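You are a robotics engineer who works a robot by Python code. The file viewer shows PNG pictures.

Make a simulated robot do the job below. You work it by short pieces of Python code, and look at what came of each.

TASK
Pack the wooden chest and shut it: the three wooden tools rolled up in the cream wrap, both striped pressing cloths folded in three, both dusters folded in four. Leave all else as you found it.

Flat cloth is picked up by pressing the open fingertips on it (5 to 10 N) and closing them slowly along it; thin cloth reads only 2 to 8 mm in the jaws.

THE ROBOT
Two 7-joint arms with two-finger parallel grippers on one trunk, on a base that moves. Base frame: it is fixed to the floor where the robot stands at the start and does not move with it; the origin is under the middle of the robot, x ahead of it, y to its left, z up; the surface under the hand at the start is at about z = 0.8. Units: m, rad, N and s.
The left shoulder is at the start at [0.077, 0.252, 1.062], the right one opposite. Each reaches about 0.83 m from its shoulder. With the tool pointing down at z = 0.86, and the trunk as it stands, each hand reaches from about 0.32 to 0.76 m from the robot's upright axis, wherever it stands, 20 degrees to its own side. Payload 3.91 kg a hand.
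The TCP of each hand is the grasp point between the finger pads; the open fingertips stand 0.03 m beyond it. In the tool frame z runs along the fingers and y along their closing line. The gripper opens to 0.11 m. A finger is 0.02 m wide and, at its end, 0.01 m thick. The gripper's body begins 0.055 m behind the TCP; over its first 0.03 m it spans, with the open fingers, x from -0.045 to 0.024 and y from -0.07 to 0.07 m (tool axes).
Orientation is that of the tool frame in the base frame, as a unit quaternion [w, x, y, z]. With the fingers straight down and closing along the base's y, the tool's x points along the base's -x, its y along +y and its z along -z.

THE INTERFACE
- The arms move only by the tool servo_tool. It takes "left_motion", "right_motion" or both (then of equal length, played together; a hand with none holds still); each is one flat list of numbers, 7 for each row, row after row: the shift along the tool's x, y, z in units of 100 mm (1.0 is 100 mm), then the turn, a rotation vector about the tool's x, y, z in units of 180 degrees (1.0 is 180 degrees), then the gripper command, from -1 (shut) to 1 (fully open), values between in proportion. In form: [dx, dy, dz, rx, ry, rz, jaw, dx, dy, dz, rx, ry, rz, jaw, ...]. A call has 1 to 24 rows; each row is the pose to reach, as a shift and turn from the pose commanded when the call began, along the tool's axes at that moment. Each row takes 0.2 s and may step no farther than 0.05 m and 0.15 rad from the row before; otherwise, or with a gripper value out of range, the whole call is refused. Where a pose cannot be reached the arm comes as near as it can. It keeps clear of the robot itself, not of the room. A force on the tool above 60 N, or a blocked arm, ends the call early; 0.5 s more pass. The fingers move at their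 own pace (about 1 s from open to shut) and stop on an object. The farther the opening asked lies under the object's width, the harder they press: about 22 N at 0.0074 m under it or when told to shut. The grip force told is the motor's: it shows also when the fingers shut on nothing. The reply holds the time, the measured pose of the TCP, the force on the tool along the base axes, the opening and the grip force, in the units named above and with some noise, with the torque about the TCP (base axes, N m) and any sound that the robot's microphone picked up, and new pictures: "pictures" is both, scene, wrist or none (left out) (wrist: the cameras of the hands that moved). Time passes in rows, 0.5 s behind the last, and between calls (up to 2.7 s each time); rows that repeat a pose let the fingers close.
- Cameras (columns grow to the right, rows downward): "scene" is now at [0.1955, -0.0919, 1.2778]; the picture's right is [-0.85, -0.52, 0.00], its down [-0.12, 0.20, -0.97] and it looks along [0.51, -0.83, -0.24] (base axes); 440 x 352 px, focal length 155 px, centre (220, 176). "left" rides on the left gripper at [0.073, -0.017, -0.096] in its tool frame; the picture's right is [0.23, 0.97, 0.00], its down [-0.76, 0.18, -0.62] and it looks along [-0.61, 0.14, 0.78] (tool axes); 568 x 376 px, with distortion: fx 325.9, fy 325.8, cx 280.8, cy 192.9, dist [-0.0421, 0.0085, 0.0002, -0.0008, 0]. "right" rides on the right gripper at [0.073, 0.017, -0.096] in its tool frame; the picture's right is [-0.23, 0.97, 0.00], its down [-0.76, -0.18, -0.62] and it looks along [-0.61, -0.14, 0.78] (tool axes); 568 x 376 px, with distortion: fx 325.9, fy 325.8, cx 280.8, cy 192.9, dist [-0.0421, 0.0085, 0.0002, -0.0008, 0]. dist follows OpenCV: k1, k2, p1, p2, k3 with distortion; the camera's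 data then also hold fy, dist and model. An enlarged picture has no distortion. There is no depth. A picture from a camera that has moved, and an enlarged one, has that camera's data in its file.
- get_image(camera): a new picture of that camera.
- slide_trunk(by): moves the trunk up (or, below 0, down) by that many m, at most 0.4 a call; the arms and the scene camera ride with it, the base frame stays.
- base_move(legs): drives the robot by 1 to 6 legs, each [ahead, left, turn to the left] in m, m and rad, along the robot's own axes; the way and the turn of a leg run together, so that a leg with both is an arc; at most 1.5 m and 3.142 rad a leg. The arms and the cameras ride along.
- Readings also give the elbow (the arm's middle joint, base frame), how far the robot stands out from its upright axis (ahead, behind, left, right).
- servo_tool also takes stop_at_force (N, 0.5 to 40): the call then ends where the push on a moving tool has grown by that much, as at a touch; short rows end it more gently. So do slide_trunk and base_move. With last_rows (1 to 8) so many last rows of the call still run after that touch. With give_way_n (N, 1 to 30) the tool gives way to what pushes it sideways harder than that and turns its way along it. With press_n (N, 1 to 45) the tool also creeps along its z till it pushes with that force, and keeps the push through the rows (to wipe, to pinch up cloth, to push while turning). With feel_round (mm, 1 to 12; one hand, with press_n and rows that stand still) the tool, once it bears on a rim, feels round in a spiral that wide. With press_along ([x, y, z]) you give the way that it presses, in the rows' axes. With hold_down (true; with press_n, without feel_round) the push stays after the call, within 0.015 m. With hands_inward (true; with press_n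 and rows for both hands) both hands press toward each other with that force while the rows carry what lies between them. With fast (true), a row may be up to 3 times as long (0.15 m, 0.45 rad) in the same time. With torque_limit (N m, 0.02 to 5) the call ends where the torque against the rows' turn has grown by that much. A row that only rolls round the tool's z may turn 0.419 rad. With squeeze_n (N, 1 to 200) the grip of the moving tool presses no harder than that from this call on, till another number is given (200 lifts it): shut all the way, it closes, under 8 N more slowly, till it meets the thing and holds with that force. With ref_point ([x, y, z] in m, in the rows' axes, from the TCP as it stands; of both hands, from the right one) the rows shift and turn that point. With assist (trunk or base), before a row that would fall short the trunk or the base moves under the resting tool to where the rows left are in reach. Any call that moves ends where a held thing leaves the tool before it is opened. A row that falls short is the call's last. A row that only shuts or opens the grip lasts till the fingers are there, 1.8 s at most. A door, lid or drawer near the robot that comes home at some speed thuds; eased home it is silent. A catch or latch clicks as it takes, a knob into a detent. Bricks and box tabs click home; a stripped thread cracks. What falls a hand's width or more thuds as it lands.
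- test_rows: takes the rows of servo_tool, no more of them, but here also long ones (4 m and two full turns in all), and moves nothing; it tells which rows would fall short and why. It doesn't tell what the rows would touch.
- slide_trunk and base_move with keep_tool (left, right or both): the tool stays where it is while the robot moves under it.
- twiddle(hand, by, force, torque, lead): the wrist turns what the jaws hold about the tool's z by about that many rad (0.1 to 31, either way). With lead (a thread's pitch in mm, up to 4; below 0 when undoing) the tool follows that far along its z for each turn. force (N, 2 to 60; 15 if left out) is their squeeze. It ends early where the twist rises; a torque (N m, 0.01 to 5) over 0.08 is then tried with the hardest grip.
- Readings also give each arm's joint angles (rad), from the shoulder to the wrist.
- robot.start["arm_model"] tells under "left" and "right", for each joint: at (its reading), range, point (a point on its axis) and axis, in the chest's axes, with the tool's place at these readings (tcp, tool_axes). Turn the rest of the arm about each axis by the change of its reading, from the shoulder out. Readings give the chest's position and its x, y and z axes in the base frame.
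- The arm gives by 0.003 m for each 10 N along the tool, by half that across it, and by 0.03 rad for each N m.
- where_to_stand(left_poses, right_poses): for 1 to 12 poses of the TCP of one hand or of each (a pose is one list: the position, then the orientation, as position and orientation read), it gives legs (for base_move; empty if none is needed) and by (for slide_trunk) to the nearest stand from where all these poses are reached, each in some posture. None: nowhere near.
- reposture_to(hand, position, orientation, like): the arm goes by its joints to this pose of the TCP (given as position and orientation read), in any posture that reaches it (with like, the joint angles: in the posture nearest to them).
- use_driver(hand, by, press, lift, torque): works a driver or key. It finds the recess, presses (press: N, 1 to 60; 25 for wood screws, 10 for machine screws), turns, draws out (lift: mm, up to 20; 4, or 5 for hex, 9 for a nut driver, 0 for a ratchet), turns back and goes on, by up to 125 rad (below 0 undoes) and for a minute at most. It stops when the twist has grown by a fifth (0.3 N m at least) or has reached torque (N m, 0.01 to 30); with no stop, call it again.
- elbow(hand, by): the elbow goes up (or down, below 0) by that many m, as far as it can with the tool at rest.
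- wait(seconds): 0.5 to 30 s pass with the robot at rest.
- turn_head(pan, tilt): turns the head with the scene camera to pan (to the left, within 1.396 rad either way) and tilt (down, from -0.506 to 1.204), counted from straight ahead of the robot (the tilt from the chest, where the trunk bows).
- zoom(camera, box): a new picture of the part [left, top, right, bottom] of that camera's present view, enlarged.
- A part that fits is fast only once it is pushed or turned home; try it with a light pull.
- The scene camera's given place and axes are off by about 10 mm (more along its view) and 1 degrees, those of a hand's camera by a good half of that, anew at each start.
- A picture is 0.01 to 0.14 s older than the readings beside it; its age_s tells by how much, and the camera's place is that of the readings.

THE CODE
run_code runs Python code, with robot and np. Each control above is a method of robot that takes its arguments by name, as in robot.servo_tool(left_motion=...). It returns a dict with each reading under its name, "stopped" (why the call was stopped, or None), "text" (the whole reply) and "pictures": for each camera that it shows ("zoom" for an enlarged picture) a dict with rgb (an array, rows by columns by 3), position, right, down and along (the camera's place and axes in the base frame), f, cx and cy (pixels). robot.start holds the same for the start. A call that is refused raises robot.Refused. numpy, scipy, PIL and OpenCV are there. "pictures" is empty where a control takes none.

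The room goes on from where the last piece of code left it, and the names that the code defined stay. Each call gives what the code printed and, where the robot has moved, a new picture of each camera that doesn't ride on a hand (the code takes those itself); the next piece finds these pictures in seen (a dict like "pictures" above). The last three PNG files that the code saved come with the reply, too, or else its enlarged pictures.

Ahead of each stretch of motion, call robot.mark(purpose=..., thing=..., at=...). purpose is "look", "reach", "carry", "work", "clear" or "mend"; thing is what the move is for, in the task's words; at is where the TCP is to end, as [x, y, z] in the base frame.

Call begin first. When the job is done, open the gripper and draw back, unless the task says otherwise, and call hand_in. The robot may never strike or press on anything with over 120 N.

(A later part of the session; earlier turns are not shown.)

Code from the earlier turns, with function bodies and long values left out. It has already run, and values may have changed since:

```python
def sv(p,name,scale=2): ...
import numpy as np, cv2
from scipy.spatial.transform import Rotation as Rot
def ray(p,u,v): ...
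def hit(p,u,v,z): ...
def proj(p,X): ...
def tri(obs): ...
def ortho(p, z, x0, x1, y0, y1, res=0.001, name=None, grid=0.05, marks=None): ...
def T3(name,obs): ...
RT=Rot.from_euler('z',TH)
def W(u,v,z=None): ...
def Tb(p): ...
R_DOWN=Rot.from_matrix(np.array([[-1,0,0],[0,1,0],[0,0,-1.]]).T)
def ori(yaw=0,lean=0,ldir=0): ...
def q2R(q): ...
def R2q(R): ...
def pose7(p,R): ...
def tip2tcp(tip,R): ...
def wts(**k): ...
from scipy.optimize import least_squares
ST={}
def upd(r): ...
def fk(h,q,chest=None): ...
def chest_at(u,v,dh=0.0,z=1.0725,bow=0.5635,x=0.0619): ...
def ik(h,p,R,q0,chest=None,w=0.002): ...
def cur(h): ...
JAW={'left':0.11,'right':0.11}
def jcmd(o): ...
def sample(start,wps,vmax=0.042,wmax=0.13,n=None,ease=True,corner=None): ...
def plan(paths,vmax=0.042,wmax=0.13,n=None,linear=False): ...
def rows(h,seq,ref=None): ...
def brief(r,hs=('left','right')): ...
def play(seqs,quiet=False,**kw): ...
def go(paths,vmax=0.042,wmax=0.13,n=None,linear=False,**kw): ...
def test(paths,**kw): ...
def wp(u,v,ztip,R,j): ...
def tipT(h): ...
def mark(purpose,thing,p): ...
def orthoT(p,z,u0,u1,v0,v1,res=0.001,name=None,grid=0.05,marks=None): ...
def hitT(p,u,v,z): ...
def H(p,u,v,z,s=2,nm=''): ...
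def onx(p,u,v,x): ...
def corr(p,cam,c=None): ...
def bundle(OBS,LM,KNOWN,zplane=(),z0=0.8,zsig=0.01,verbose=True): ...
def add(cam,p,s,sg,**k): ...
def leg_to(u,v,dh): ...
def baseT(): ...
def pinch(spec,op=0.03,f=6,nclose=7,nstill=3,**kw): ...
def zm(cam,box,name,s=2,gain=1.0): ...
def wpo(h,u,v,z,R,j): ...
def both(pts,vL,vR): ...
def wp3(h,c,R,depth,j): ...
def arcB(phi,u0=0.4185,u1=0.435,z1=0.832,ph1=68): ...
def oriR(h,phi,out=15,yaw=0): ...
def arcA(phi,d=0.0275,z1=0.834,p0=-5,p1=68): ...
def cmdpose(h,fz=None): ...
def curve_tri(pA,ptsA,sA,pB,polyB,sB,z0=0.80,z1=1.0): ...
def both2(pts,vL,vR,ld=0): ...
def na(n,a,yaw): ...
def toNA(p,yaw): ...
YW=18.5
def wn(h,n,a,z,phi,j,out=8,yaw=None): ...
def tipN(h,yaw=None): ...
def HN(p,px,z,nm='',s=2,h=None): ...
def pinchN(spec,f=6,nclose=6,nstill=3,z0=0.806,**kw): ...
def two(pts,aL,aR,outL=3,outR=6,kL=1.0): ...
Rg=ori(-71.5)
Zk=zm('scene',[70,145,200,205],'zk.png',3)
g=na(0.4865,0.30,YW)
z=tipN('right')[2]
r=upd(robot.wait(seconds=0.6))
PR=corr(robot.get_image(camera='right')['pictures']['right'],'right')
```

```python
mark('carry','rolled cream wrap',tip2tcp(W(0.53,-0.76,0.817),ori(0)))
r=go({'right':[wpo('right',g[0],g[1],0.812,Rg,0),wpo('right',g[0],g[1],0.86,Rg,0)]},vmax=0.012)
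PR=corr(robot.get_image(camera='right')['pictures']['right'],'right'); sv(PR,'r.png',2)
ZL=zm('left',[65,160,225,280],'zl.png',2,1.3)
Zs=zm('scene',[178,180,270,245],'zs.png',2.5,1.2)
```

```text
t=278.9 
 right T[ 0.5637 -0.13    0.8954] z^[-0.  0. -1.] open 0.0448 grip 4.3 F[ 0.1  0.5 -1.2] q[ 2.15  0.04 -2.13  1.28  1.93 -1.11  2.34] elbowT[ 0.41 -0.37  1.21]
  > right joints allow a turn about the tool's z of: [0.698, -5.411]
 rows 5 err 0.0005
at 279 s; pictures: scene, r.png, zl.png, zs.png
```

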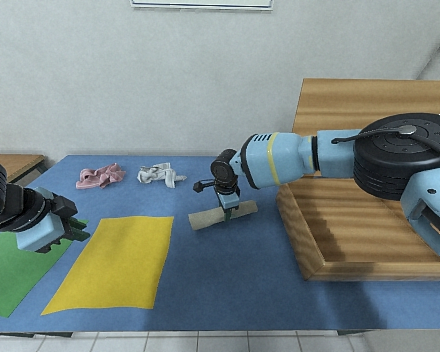

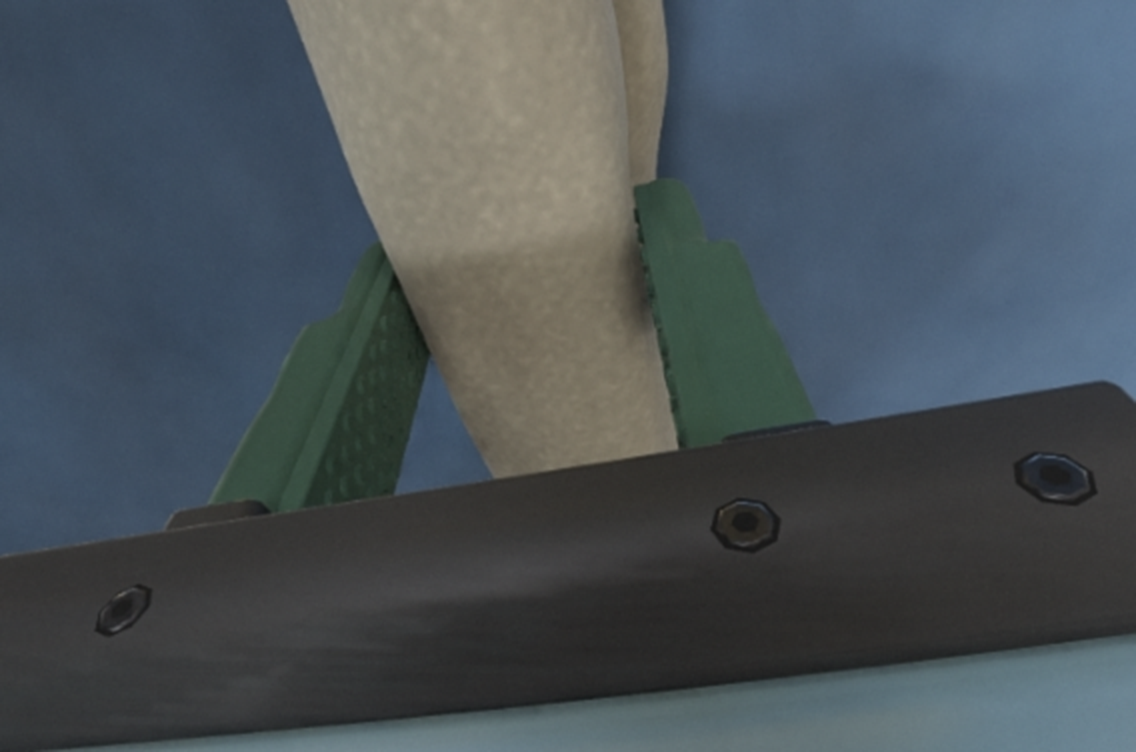

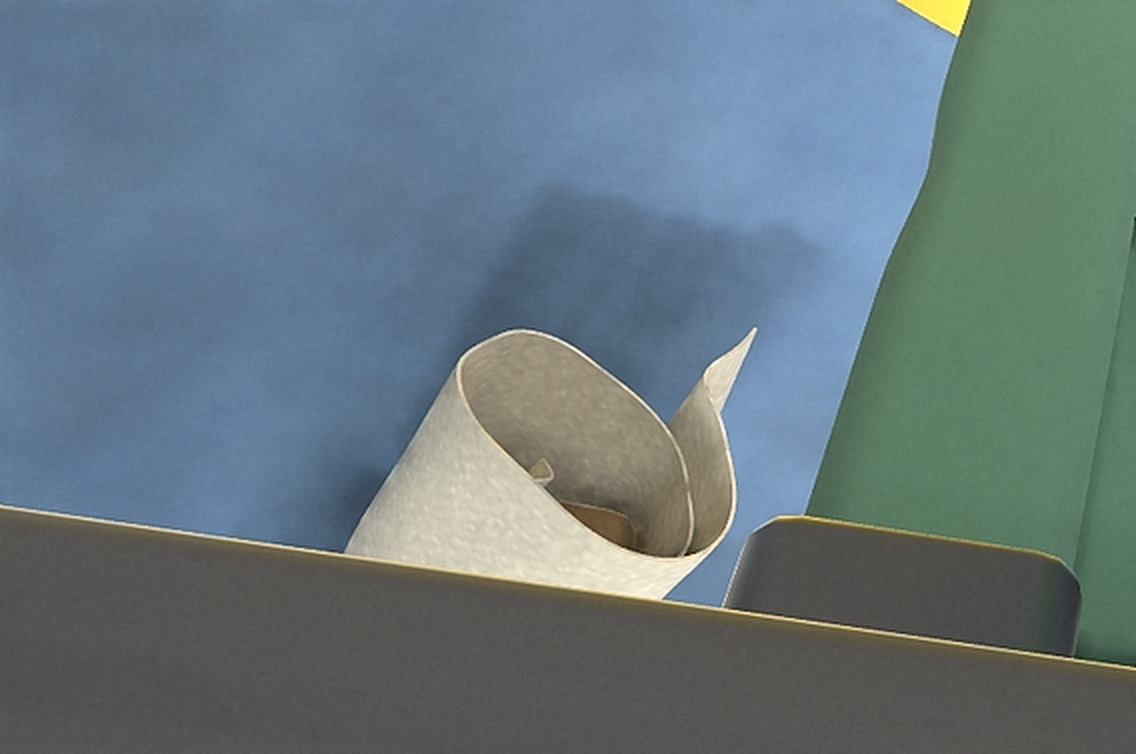

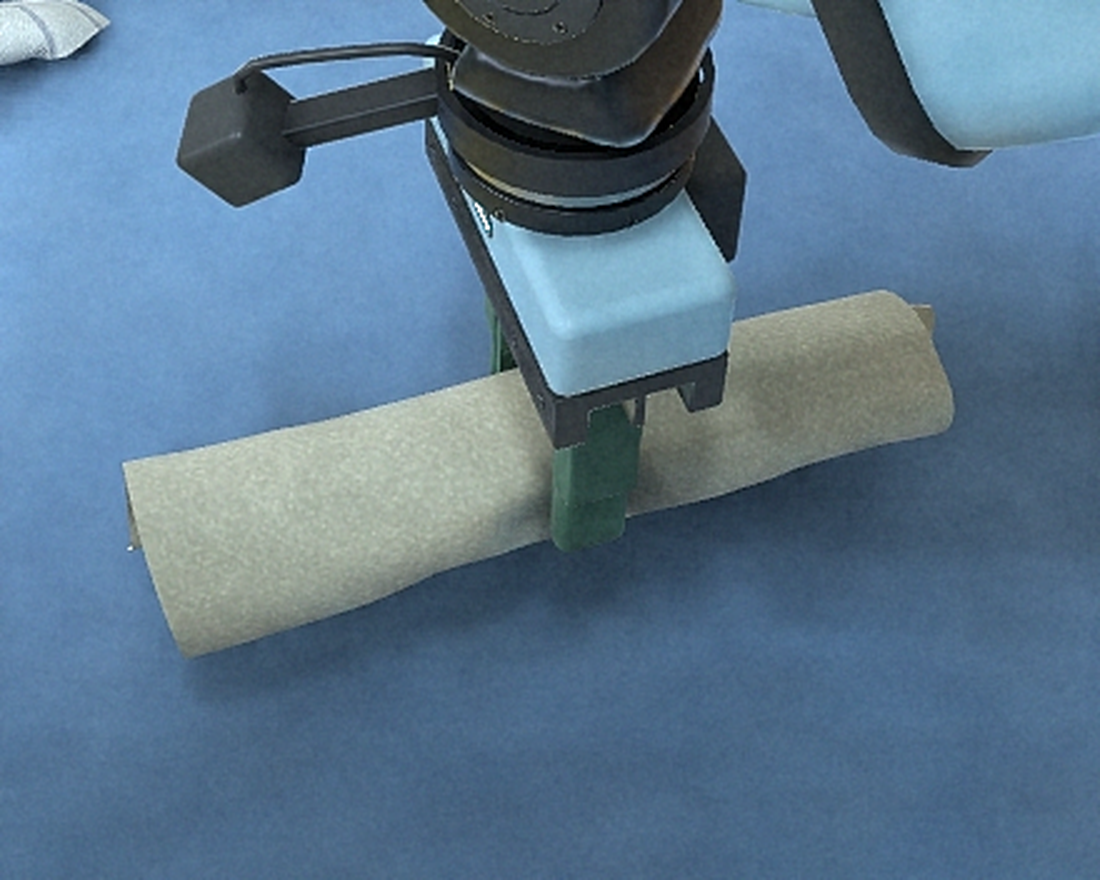

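```python
P={'right':[wpo('right',0.555,-0.15,0.95,ori(-58),0),wpo('right',0.545,-0.24,0.995,ori(-40),0),wpo('right',0.53,-0.48,1.0,ori(-10),0),wpo('right',0.527,-0.70,0.99,ori(0),0)]}
test(P,vmax=0.035,wmax=0.1)
r=go(P,vmax=0.035,wmax=0.1)
r=upd(robot.turn_head(pan=-0.75,tilt=0.72))
PS=corr(r['pictures']['scene'],'scene'); sv(PS,'s.png',2.5)
PR=corr(robot.get_image(camera='right')['pictures']['right'],'right'); sv(PR,'r.png',2)
```

```text
N 19 every row is in reach
t=283.5 
 right T[ 0.5324 -0.7005  1.0243] z^[ 0. -0. -1.] open 0.0448 grip 5.1 F[ 0.1 -0.1 -2.1] q[ 2.43  1.17 -2.12  1.23  1.77 -1.51  0.01] elbowT[ 0.23 -0.67  1.23]
  > right joints allow a turn about the tool's z of: [2.967, -2.967]
 rows 19 err 0.0018
at 285 s; pictures: scene, s.png, r.png
```

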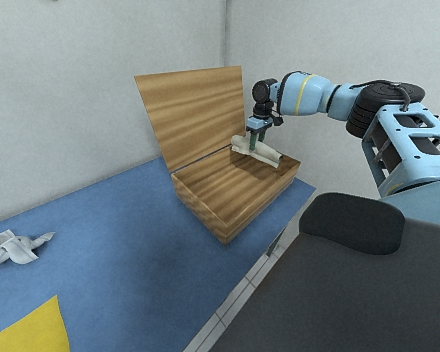

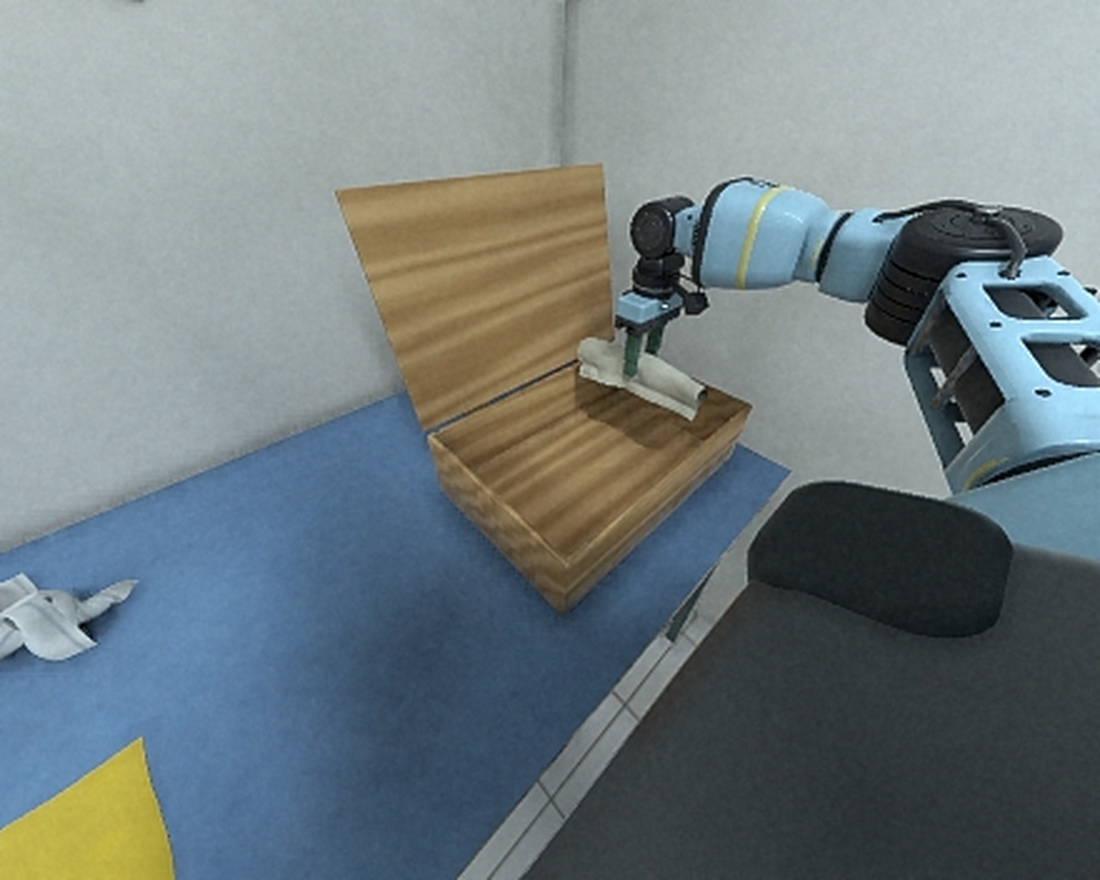

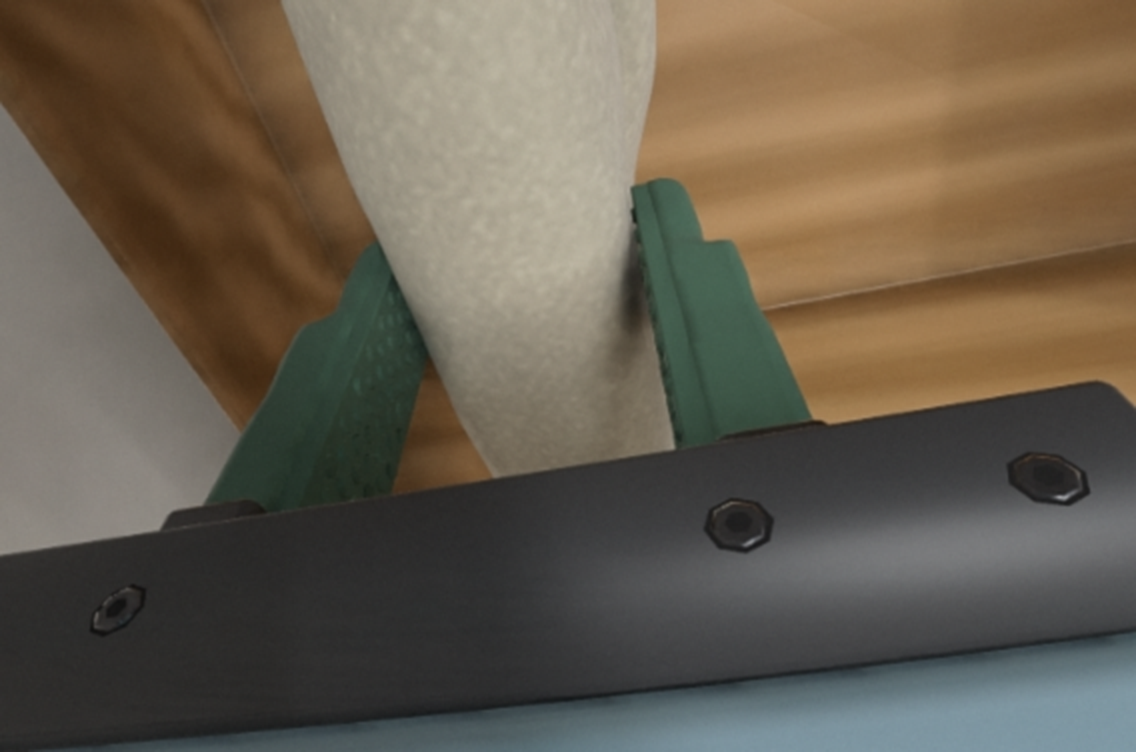

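```python
Zc=zm('scene',[160,120,315,250],'zc.png',3,1.15)
Zd=zm('scene',[222,120,306,187],'zd.png',3,1.15)
for nm,px,z in [('floor-right wall',(215,20),0.815),('floor-right wall',(325,245),0.815),('floor-back wall',(780,306),0.815),('floor-back wall',(1120,242),0.815),('rim right outer',(5,108),0.94),('rim right outer',(235,425),0.94)]: H(PR,px[0],px[1],z,2,nm)
```

```text
floor-right wall [ 0.4869 -0.8298  0.815 ]
floor-right wall [ 0.5925 -0.8307  0.815 ]
floor-back wall [ 0.6824 -0.6065  0.815 ]
floor-back wall [ 0.6824 -0.4315  0.815 ]
rim right outer [ 0.4853 -0.8327  0.94  ]
rim right outer [ 0.6014 -0.8329  0.94  ]
at 285 s; pictures: zc.png, zd.png
```

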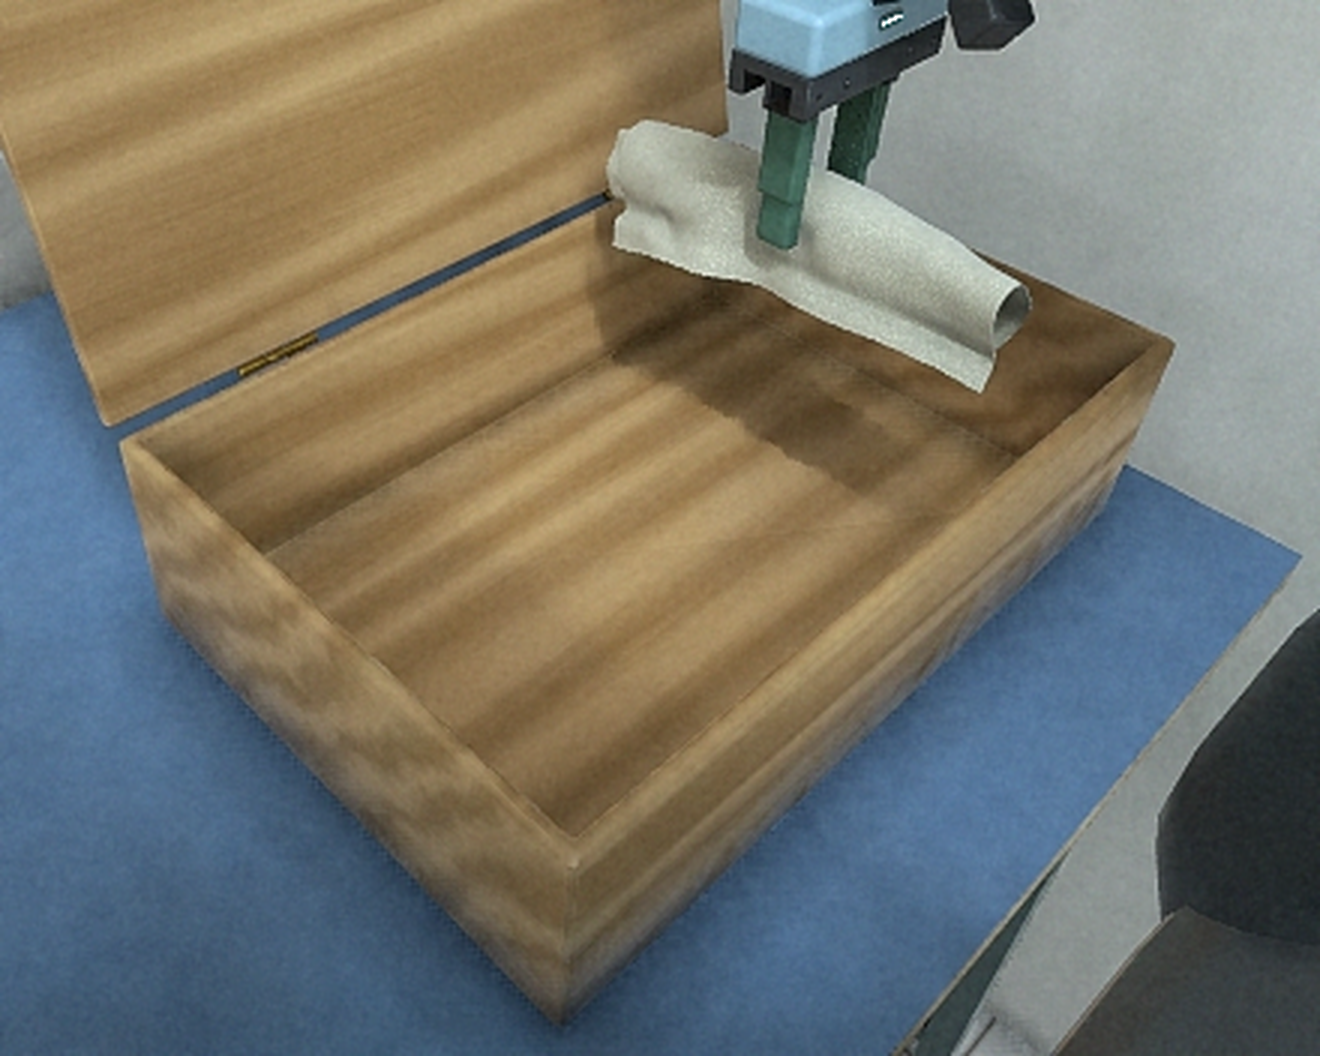

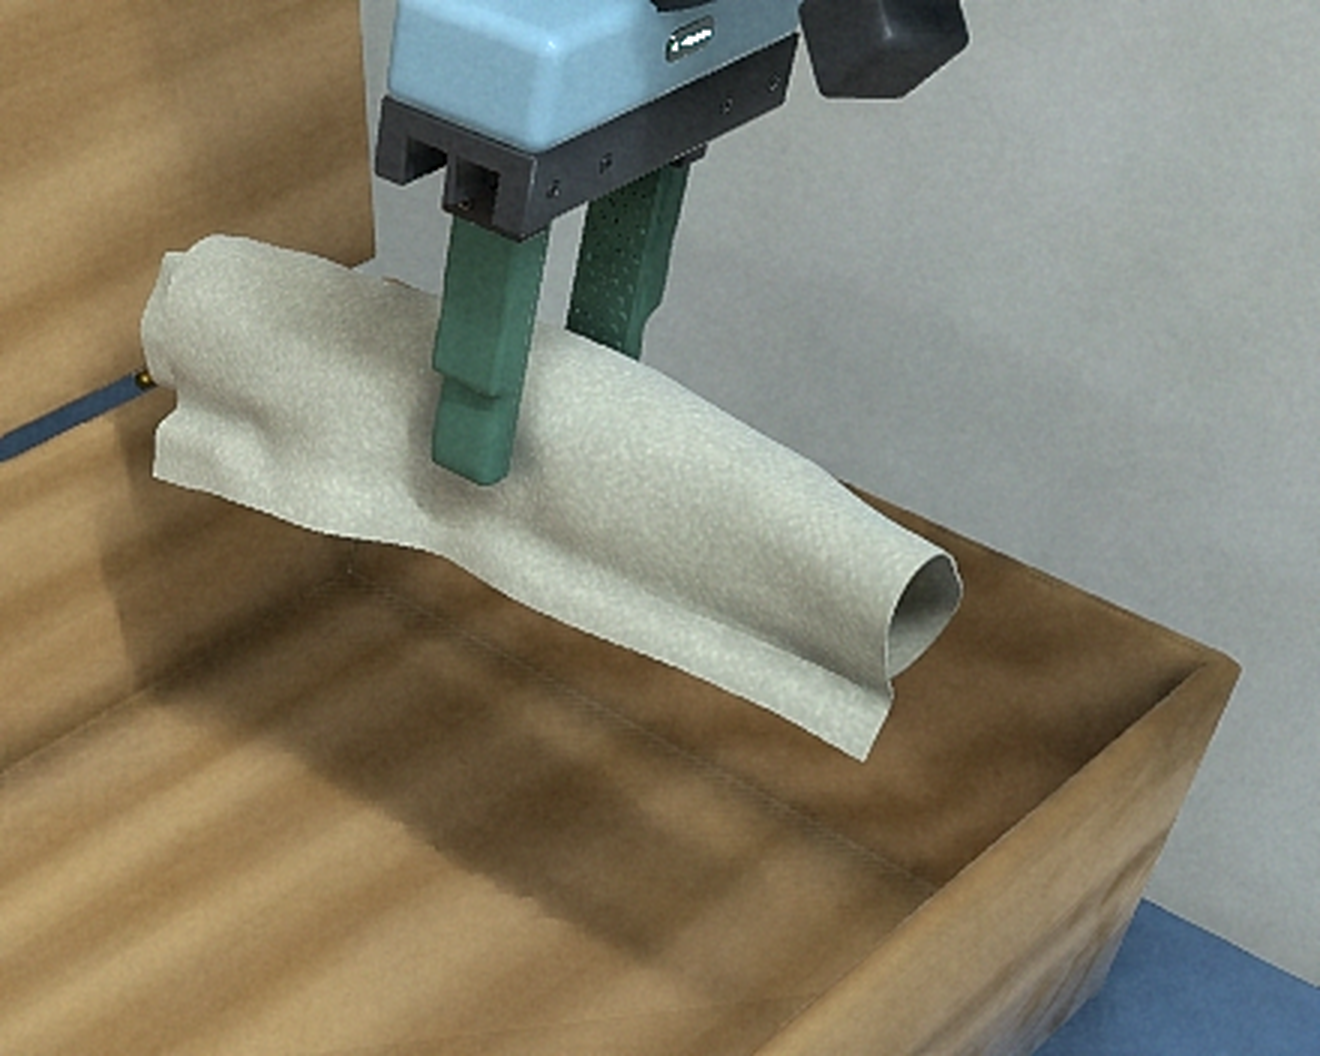

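```python
def boxpts(x):
    u0,u1,v0,v1,zr,w,zf,yaw=x; Rz=Rot.from_euler('z',yaw); c=np.array([(u0+u1)/2,(v0+v1)/2,0])
    f=lambda u,v,z: W(*(Rz.apply(np.array([u,v,z])-c)+c))
    return {'FLb':f(u0,v1,0.8),'FLo':f(u0,v1,zr),'FLi':f(u0+w,v1-w,zr),'BLo':f(u1,v1,zr),'BLi':f(u1-w,v1-w,zr),'BLb':f(u1,v1,0.8),'FRo':f(u0,v0,zr),'FRi':f(u0+w,v0+w,zr),'BRf':f(u1-w,v0+w,zf)}
ob=[(Zc,'FLb',562,1022),(Zc,'FLo',573,864),(Zc,'FLi',578,835),(Zc,'BLo',120,440),(Zc,'BLi',140,443),(Zc,'BLb',165,612),(Zd,'FRo',1242,665),(Zd,'FRi',1205,662),(Zd,'BRf',350,570)]
def fb(x):
    B=boxpts(x); r=[]
    for p,k,a,b in ob: r+=list(proj(p,B[k])[0]-[a/3,b/3])
    return np.r_[r,(x[6]-0.812)/0.003]
s=least_squares(fb,[0.37,0.685,-0.835,-0.36,0.935,0.01,0.812,0],x_scale=0.01); print(s.x.round(4),s.fun.round(1)); CH=s.x
def hit_v(p,a,b,v,s):
    o,d=ray(p,a/s,b/s); o=Tb(o); d=Tb(d); return (o+d*(v-o[1])/d[1]).round(4)
for nm,px,v in [('tip L',(470,478),-0.668),('near end top',(935,555),-0.69),('near tail',(865,761),-0.665),('far end',(140,322),-0.68),('far tail',(153,476),-0.665),('mid tail',(440,553),-0.665),('near end bottom',(925,655),-0.70)]: print(nm,hit_v(Zd,px[0],px[1],v,3))
print(tipT('right'))
```

```text
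[ 0.3757  0.6916 -0.8348 -0.3626  0.9277  0.0075  0.8087  0.0163] [-0.3  1.   0.5  0.2 -1.2  1.1  0.8 -0.2  1.3 -1.   0.5 -0.1 -0.1 -0.6
 -0.3  0.  -0.4 -0.6 -1.1]
tip L [ 0.5353 -0.668   0.9851]
near end top [ 0.4154 -0.69    1.0111]
near tail [ 0.4057 -0.665   0.9666]
far end [ 0.6717 -0.68    0.9716]
far tail [ 0.6479 -0.665   0.9339]
mid tail [ 0.5388 -0.665   0.9605]
near end bottom [ 0.4138 -0.7     0.9775]
[ 0.53260379 -0.70028482  0.99400048]
at 285 s; pictures: none, as the robot has not moved
```

```python
for nm,px,v in [('far top',(225,236),-0.70),('top',(400,283),-0.70),('top',(640,360),-0.70),('top',(820,462),-0.70),('near top',(940,555),-0.70)]: print(nm,hit_v(Zd,px[0],px[1],v,3))
ZR=zm('right',[100,0,400,250],'zr.png',2,1.2)
def Rl(l,p=0): return RT*Rot.from_euler('y',np.radians(-p))*Rot.from_euler('x',np.radians(-l))*Rot.from_euler('z',np.radians(1))*R_DOWN
uc=0.526
P={'right':[wpo('right',uc,-0.765,0.95,Rl(15,2),0),wpo('right',uc,-0.79,0.90,Rl(30,3),0),wpo('right',uc,-0.793,0.875,Rl(35,3),0)]}
print(RT.inv().apply(Rl(35,3).apply([0,0,1])))
test({'right':P['right']+[wpo('right',uc,-0.757,0.83,Rl(30,2),0),wpo('right',uc,-0.757,0.813,Rl(0),0)]})
```

```text
far top [ 0.6578 -0.7     0.999 ]
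top [ 0.5912 -0.7     1.0098]
top [ 0.511  -0.7     1.0195]
top [ 0.4549 -0.7     1.0146]
near top [ 0.4182 -0.7     1.0053]
[ 0.04287111 -0.57357644 -0.81802942]
N 11 every row is in reach
at 285 s; pictures: scene, zr.png
```

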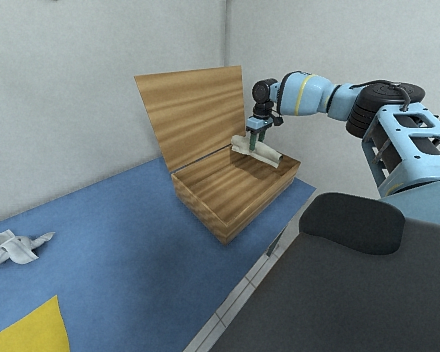

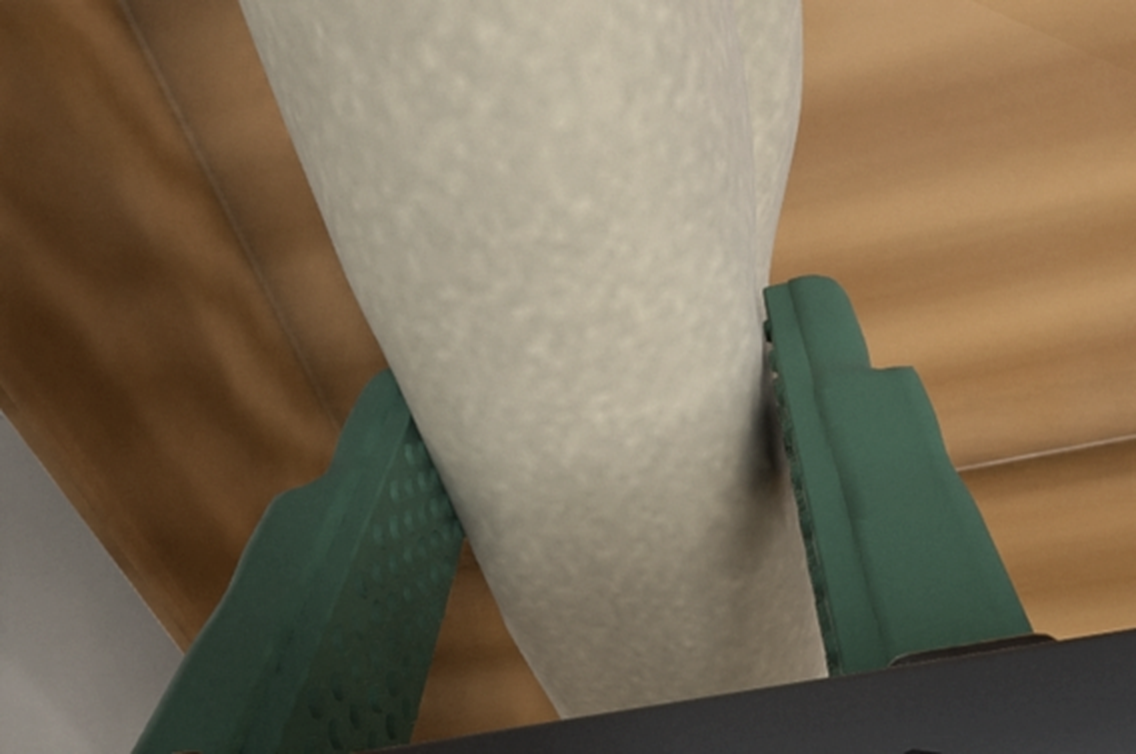

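```python
P={'right':[wpo('right',uc,-0.76,0.955,Rl(15,3),0),wpo('right',uc,-0.786,0.905,Rl(30,4),0),wpo('right',uc,-0.791,0.872,Rl(36,4),0)]}
r=go(P,vmax=0.022,wmax=0.09)
Zd=zm('scene',[222,130,306,197],'zd.png',3,1.25)
PR=corr(robot.get_image(camera='right')['pictures']['right'],'right'); sv(PR,'r.png',2)
```

```text
t=286.7 
 right T[ 0.5323 -0.7537  0.987 ] z^[ 0.05 -0.27 -0.96] open 0.0308 grip 0.0 F[-0.3 -0.2 -0.4] q[ 2.37  1.2  -2.16  1.28  1.5  -1.37  0.05] elbowT[ 0.22 -0.68  1.21]
 STOPPED: stopped in row 4 (right hand): the held thing left the tool; the commanded pose is now the measured one
  > right joints allow a turn about the tool's z of: [2.967, -2.967]
  > heard: thud
  > stopped in row 4 (right hand): the held thing left the tool; the commanded pose is now the measured one
 rows 8 err 0.0880
at 288 s; pictures: scene, zd.png, r.png
```

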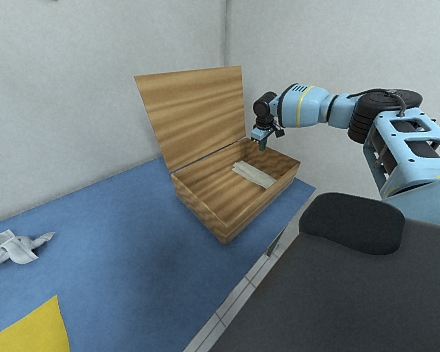

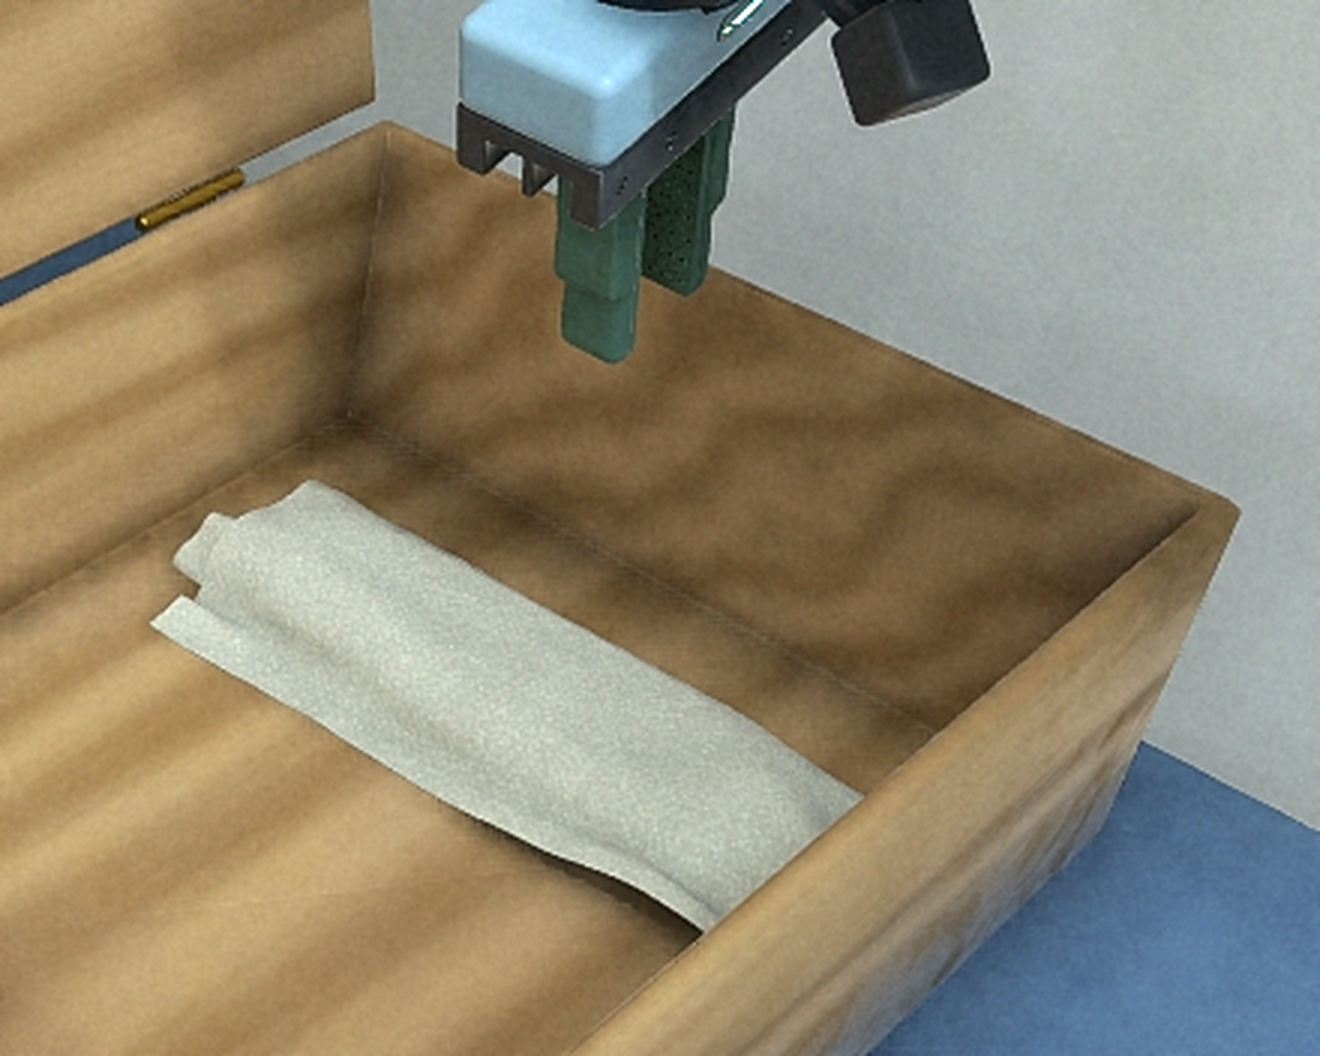

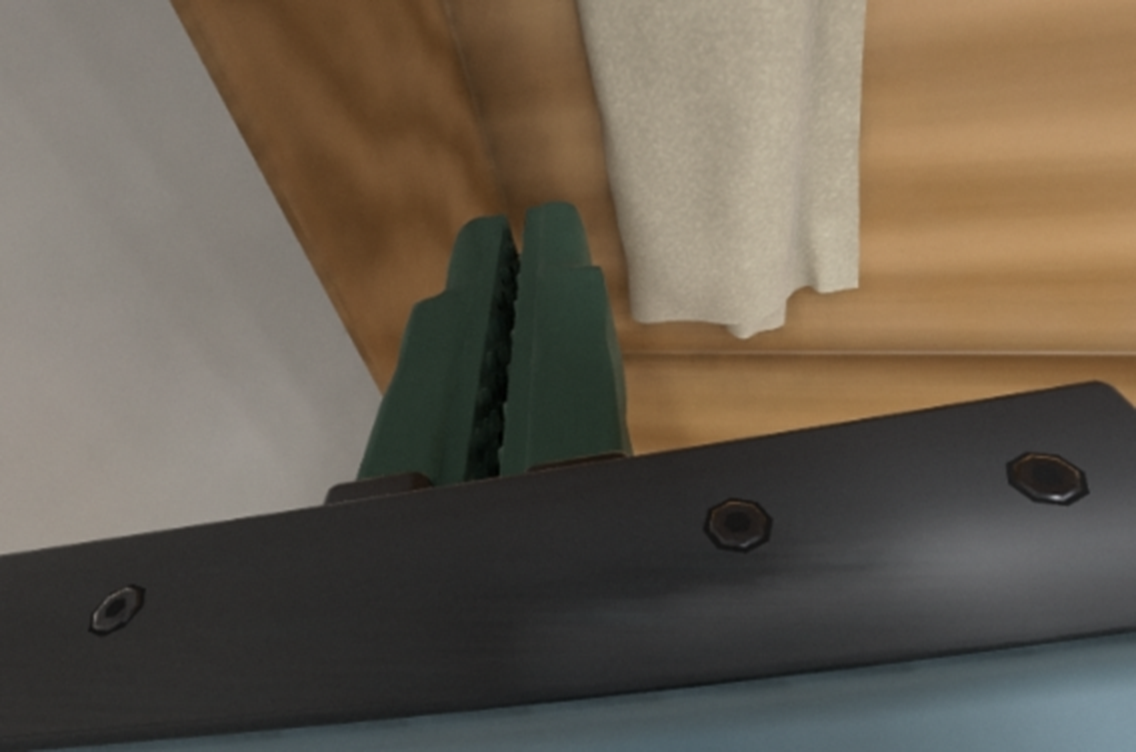

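```python
r=upd(robot.get_image(camera='right')); 
for nm,px,z in [('right side',(580,10),0.825),('right side',(632,318),0.825),('crest L',(803,20),0.83),('crest L',(790,250),0.83),('tail',(865,10),0.816),('tail',(858,287),0.816),('far end',(742,338),0.825),('wall',(445,5),0.814),('back',(900,352),0.814)]: H(PR,px[0],px[1],z,2,nm)
for nm,px,z in [('far right',(310,481),0.825),('right',(860,797),0.825),('tail far',(150,625),0.811),('tail',(470,815),0.811),('far end',(175,560),0.82)]: H(Zd,px[0],px[1],z,3,nm)
X,e=tri([(PR,858/2,287/2),(Zd,150/3,625/3)]); print(Tb(X),e)
X,e=tri([(PR,634/2,320/2),(Zd,310/3,481/3)]); print(Tb(X),e)
ZR=zm('right',[250,0,480,190],'zr.png',2,1.1)
Ze=zm('scene',[226,152,282,197],'ze.png',3,1.1)
```

```text
right side [ 0.5185 -0.7794  0.825 ]
right side [ 0.6523 -0.7815  0.825 ]
crest L [ 0.5313 -0.7068  0.83  ]
crest L [ 0.6159 -0.7105  0.83  ]
tail [ 0.5348 -0.6873  0.816 ]
tail [ 0.6448 -0.6823  0.816 ]
far end [ 0.6652 -0.7313  0.825 ]
wall [ 0.5107 -0.8336  0.814 ]
back [ 0.6834 -0.6614  0.814 ]
far right [ 0.6525 -0.7604  0.825 ]
right [ 0.4278 -0.7638  0.825 ]
tail far [ 0.6442 -0.6713  0.811 ]
tail [ 0.5109 -0.6794  0.811 ]
far end [ 0.6563 -0.6951  0.82  ]
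[ 0.65374175 -0.68081772  0.80130789] [0.0012183846490432678, 0.001218384649043183]
[ 0.67298608 -0.78780229  0.8005157 ] [0.0005033515837763085, 0.0005033515837762383]
at 288 s; pictures: zr.png, ze.png
```

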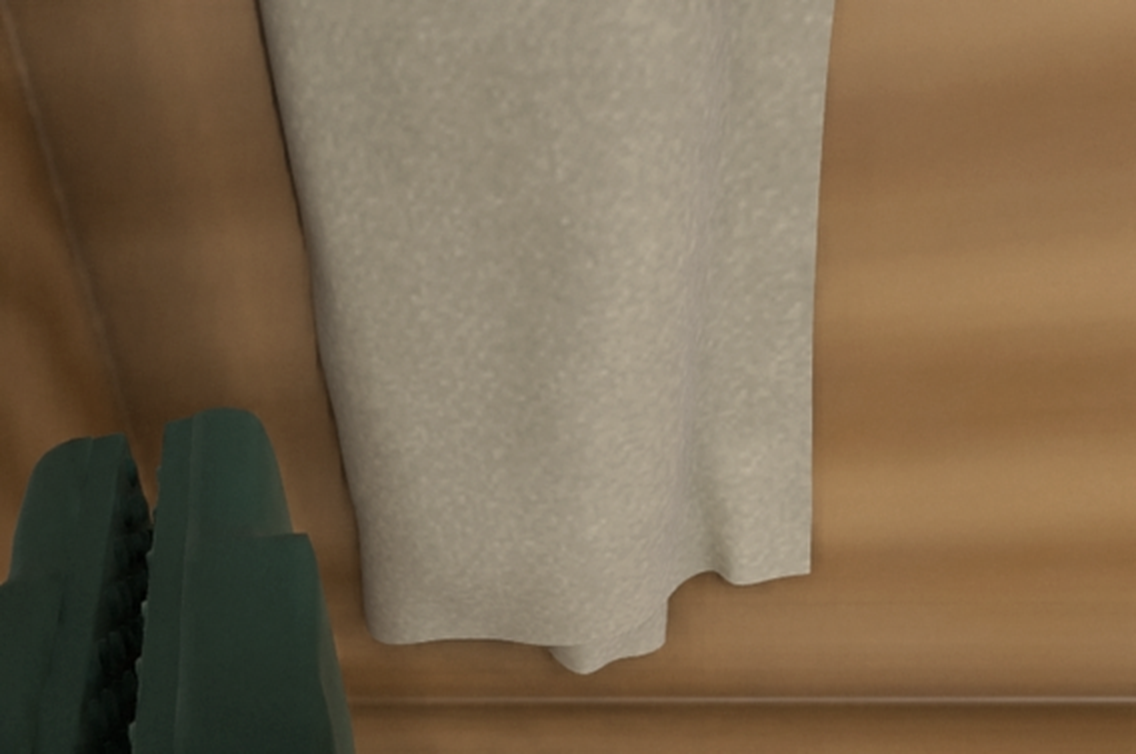

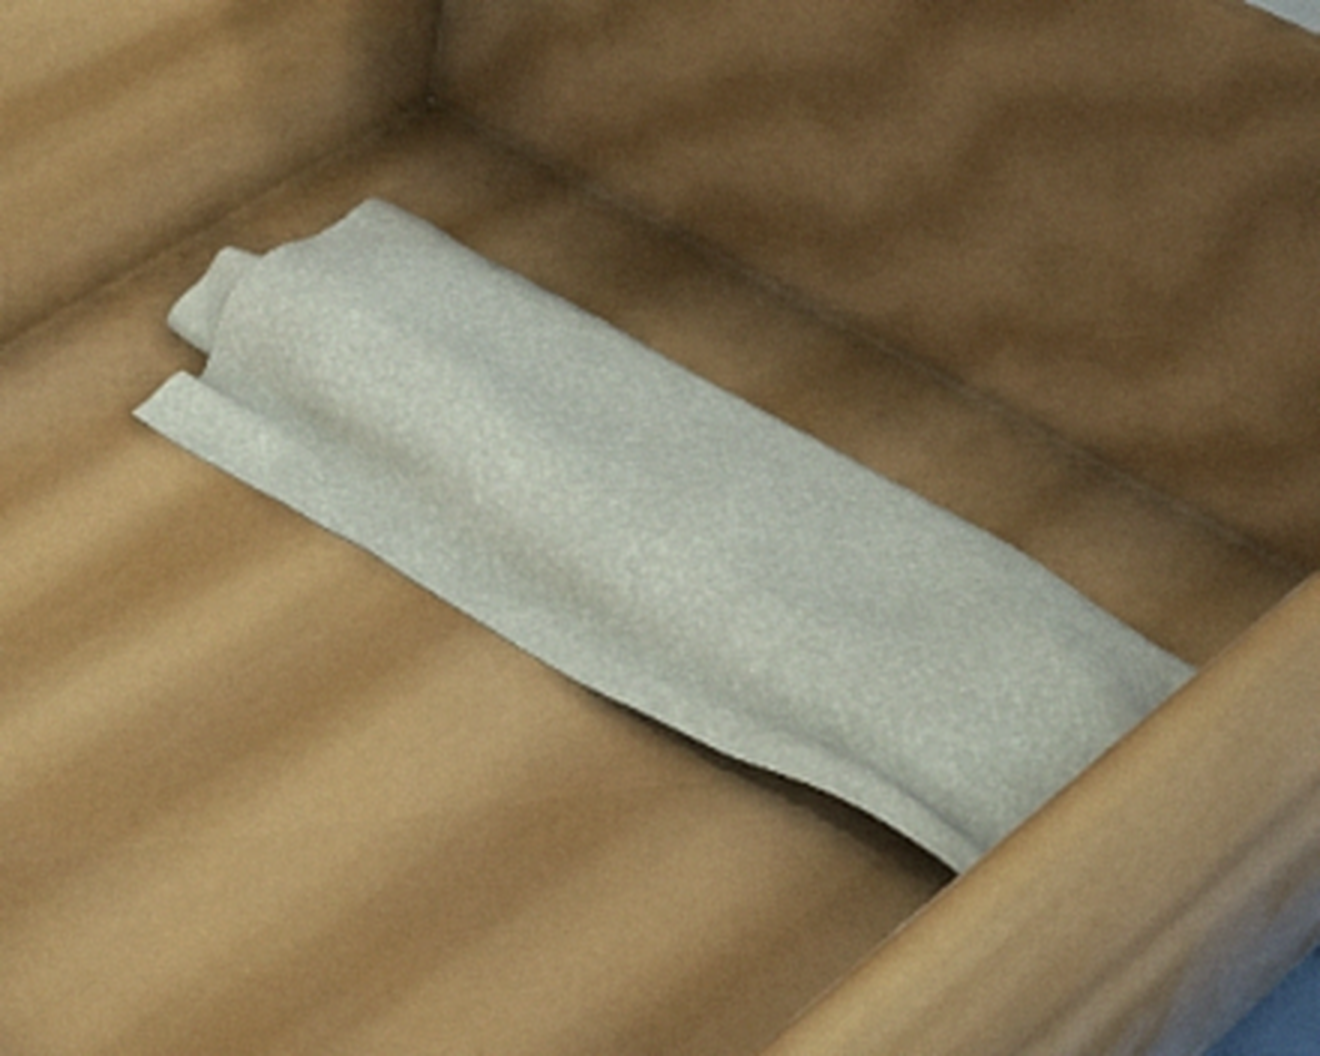

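```python
print([l for l in r['text'].split('\n') if 'stands out' in l], ST.get('stands out'))
JAW['right']=0.0
RA=ori(-170,32,180)
PRr=[wp(0.51,-0.745,0.985,ori(0,6,60),0.01),wp(0.485,-0.73,0.995,ori(5,10,10),0.02),wp(0.47,-0.715,1.0,ori(10,12,0),0.02)]
PLl=[wp(0.52,0.19,0.975,ori(-85,20,180),0.024),wp(0.64,0.16,0.96,ori(-130,27,180),0.03),wp(0.73,0.14,0.94,RA,0.03)]
test({'left':PLl,'right':PRr})
```

```text
[] [0.55, 0.28, 0.65, 0.67]
N 17 every row is in reach
at 288 s; pictures: scene
```

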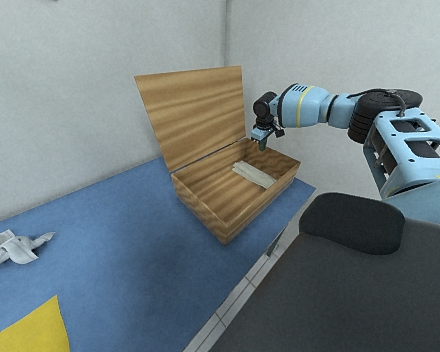

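```python
mark('reach','grey striped pressing cloth',tip2tcp(W(0.745,0.115,0.802),RA))
r=go({'left':PLl,'right':PRr},squeeze_n=200)
PR=corr(robot.get_image(camera='right')['pictures']['right'],'right'); sv(PR,'r.png',2)
PL=corr(robot.get_image(camera='left')['pictures']['left'],'left'); sv(PL,'l.png',2)
```

```text
t=292.3 
 left T[0.7142 0.1392 0.9661] z^[ 0.53 -0.   -0.85] open 0.0293 grip 0.1 F[-1.8 -0.6  3.1] q[ 1.85  0.67 -1.51  1.36  1.1  -1.12 -2.19] elbowT[0.36 0.31 1.14]
 right T[ 0.476 -0.715  1.03 ] z^[-0.2   0.   -0.98] open 0.0203 grip 0.0 F[ 0.2 -0.4 -0.9] q[ 2.45  1.23 -2.11  1.26  1.75 -1.74 -0.19] elbowT[ 0.21 -0.68  1.22]
  > left joints allow a turn about the tool's z of: [0.873, -6.283]
  > right joints allow a turn about the tool's z of: [3.142, -2.793]
 rows 17 err 0.0010
at 292 s; pictures: scene, r.png, l.png
```

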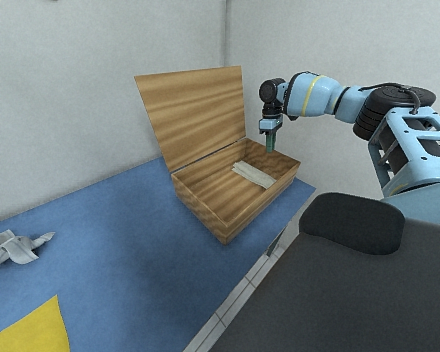

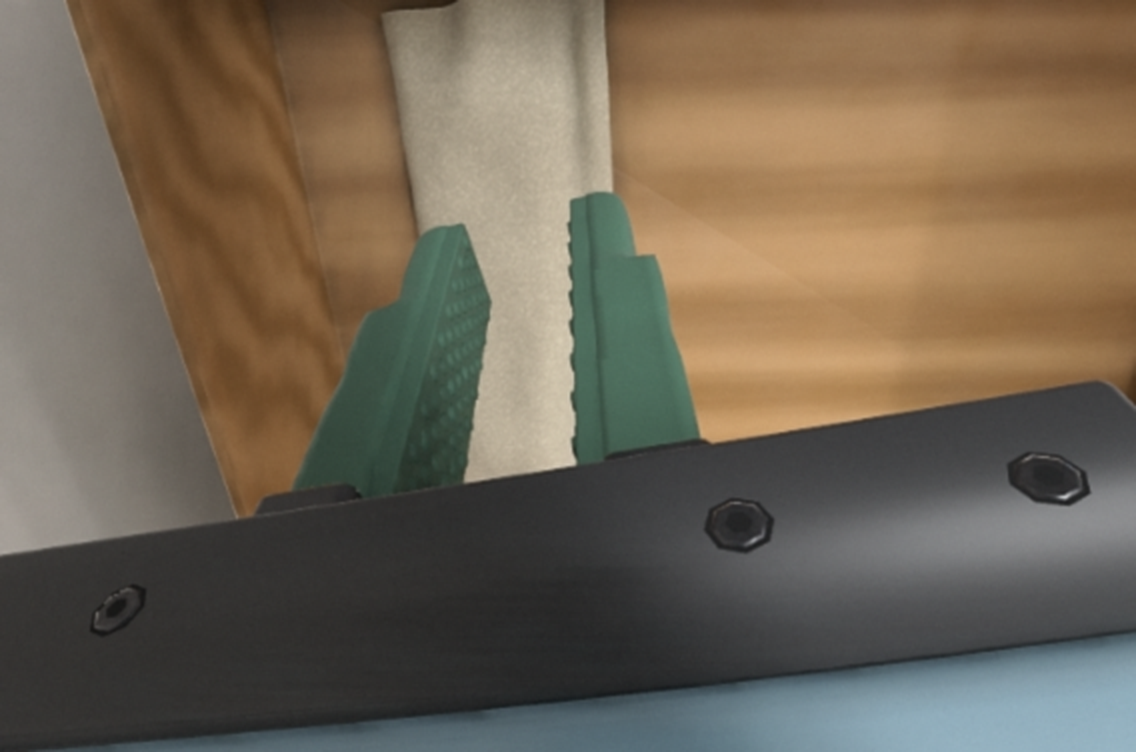

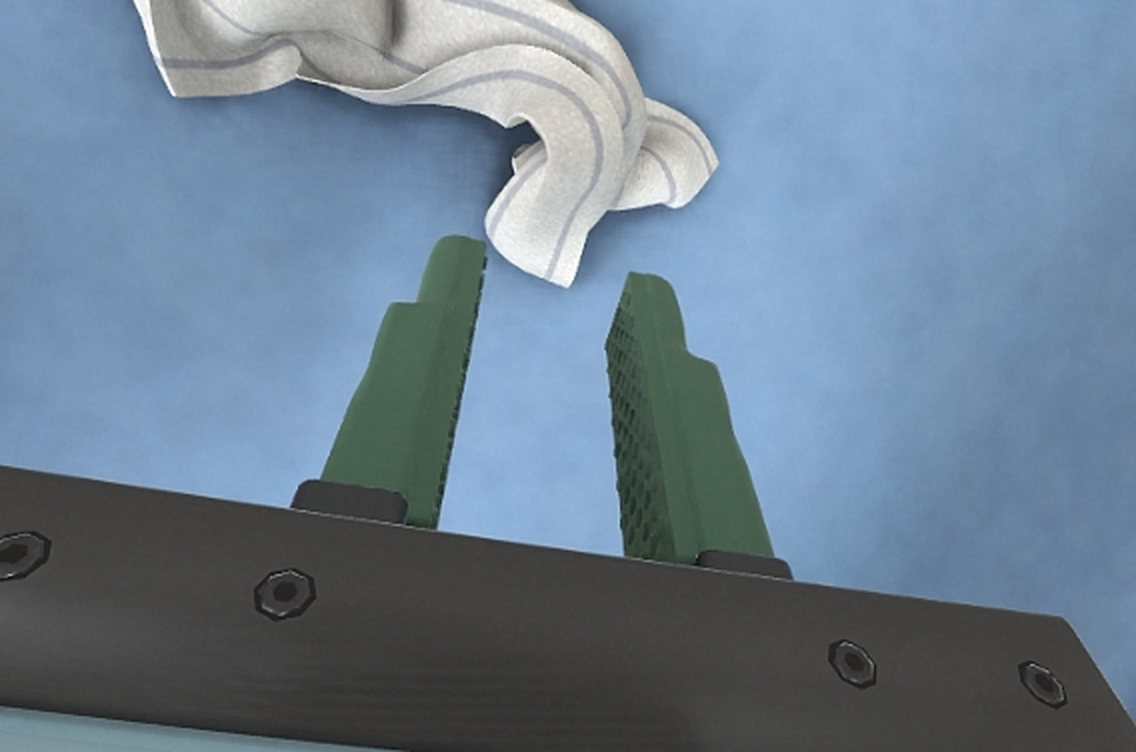

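```python
for nm,px,z in [('right side end',(383,14),0.822),('right side',(413,205),0.822),('crest',(572,30),0.83),('tail',(605,10),0.82),('tail',(612,180),0.816),('end edge',(450,8),0.83)]: H(PR,px[0],px[1],z,2,nm)
ZR=zm('right',[160,0,340,120],'zr.png',2,1.1)
ZL=zm('left',[50,0,380,200],'zl.png',2.4,0.9)
orthoT(PL,0.81,0.68,0.92,0.02,0.36,res=0.0003,name='o.png',grid=0.02);
```

```text
right side end [ 0.4123 -0.781   0.822 ]
right side [ 0.4921 -0.7801  0.822 ]
crest [ 0.423  -0.7022  0.83  ]
tail [ 0.4158 -0.6878  0.82  ]
tail [ 0.4865 -0.686   0.816 ]
end edge [ 0.4123 -0.7514  0.83  ]
at 292 s; pictures: zr.png, zl.png, o.png
```

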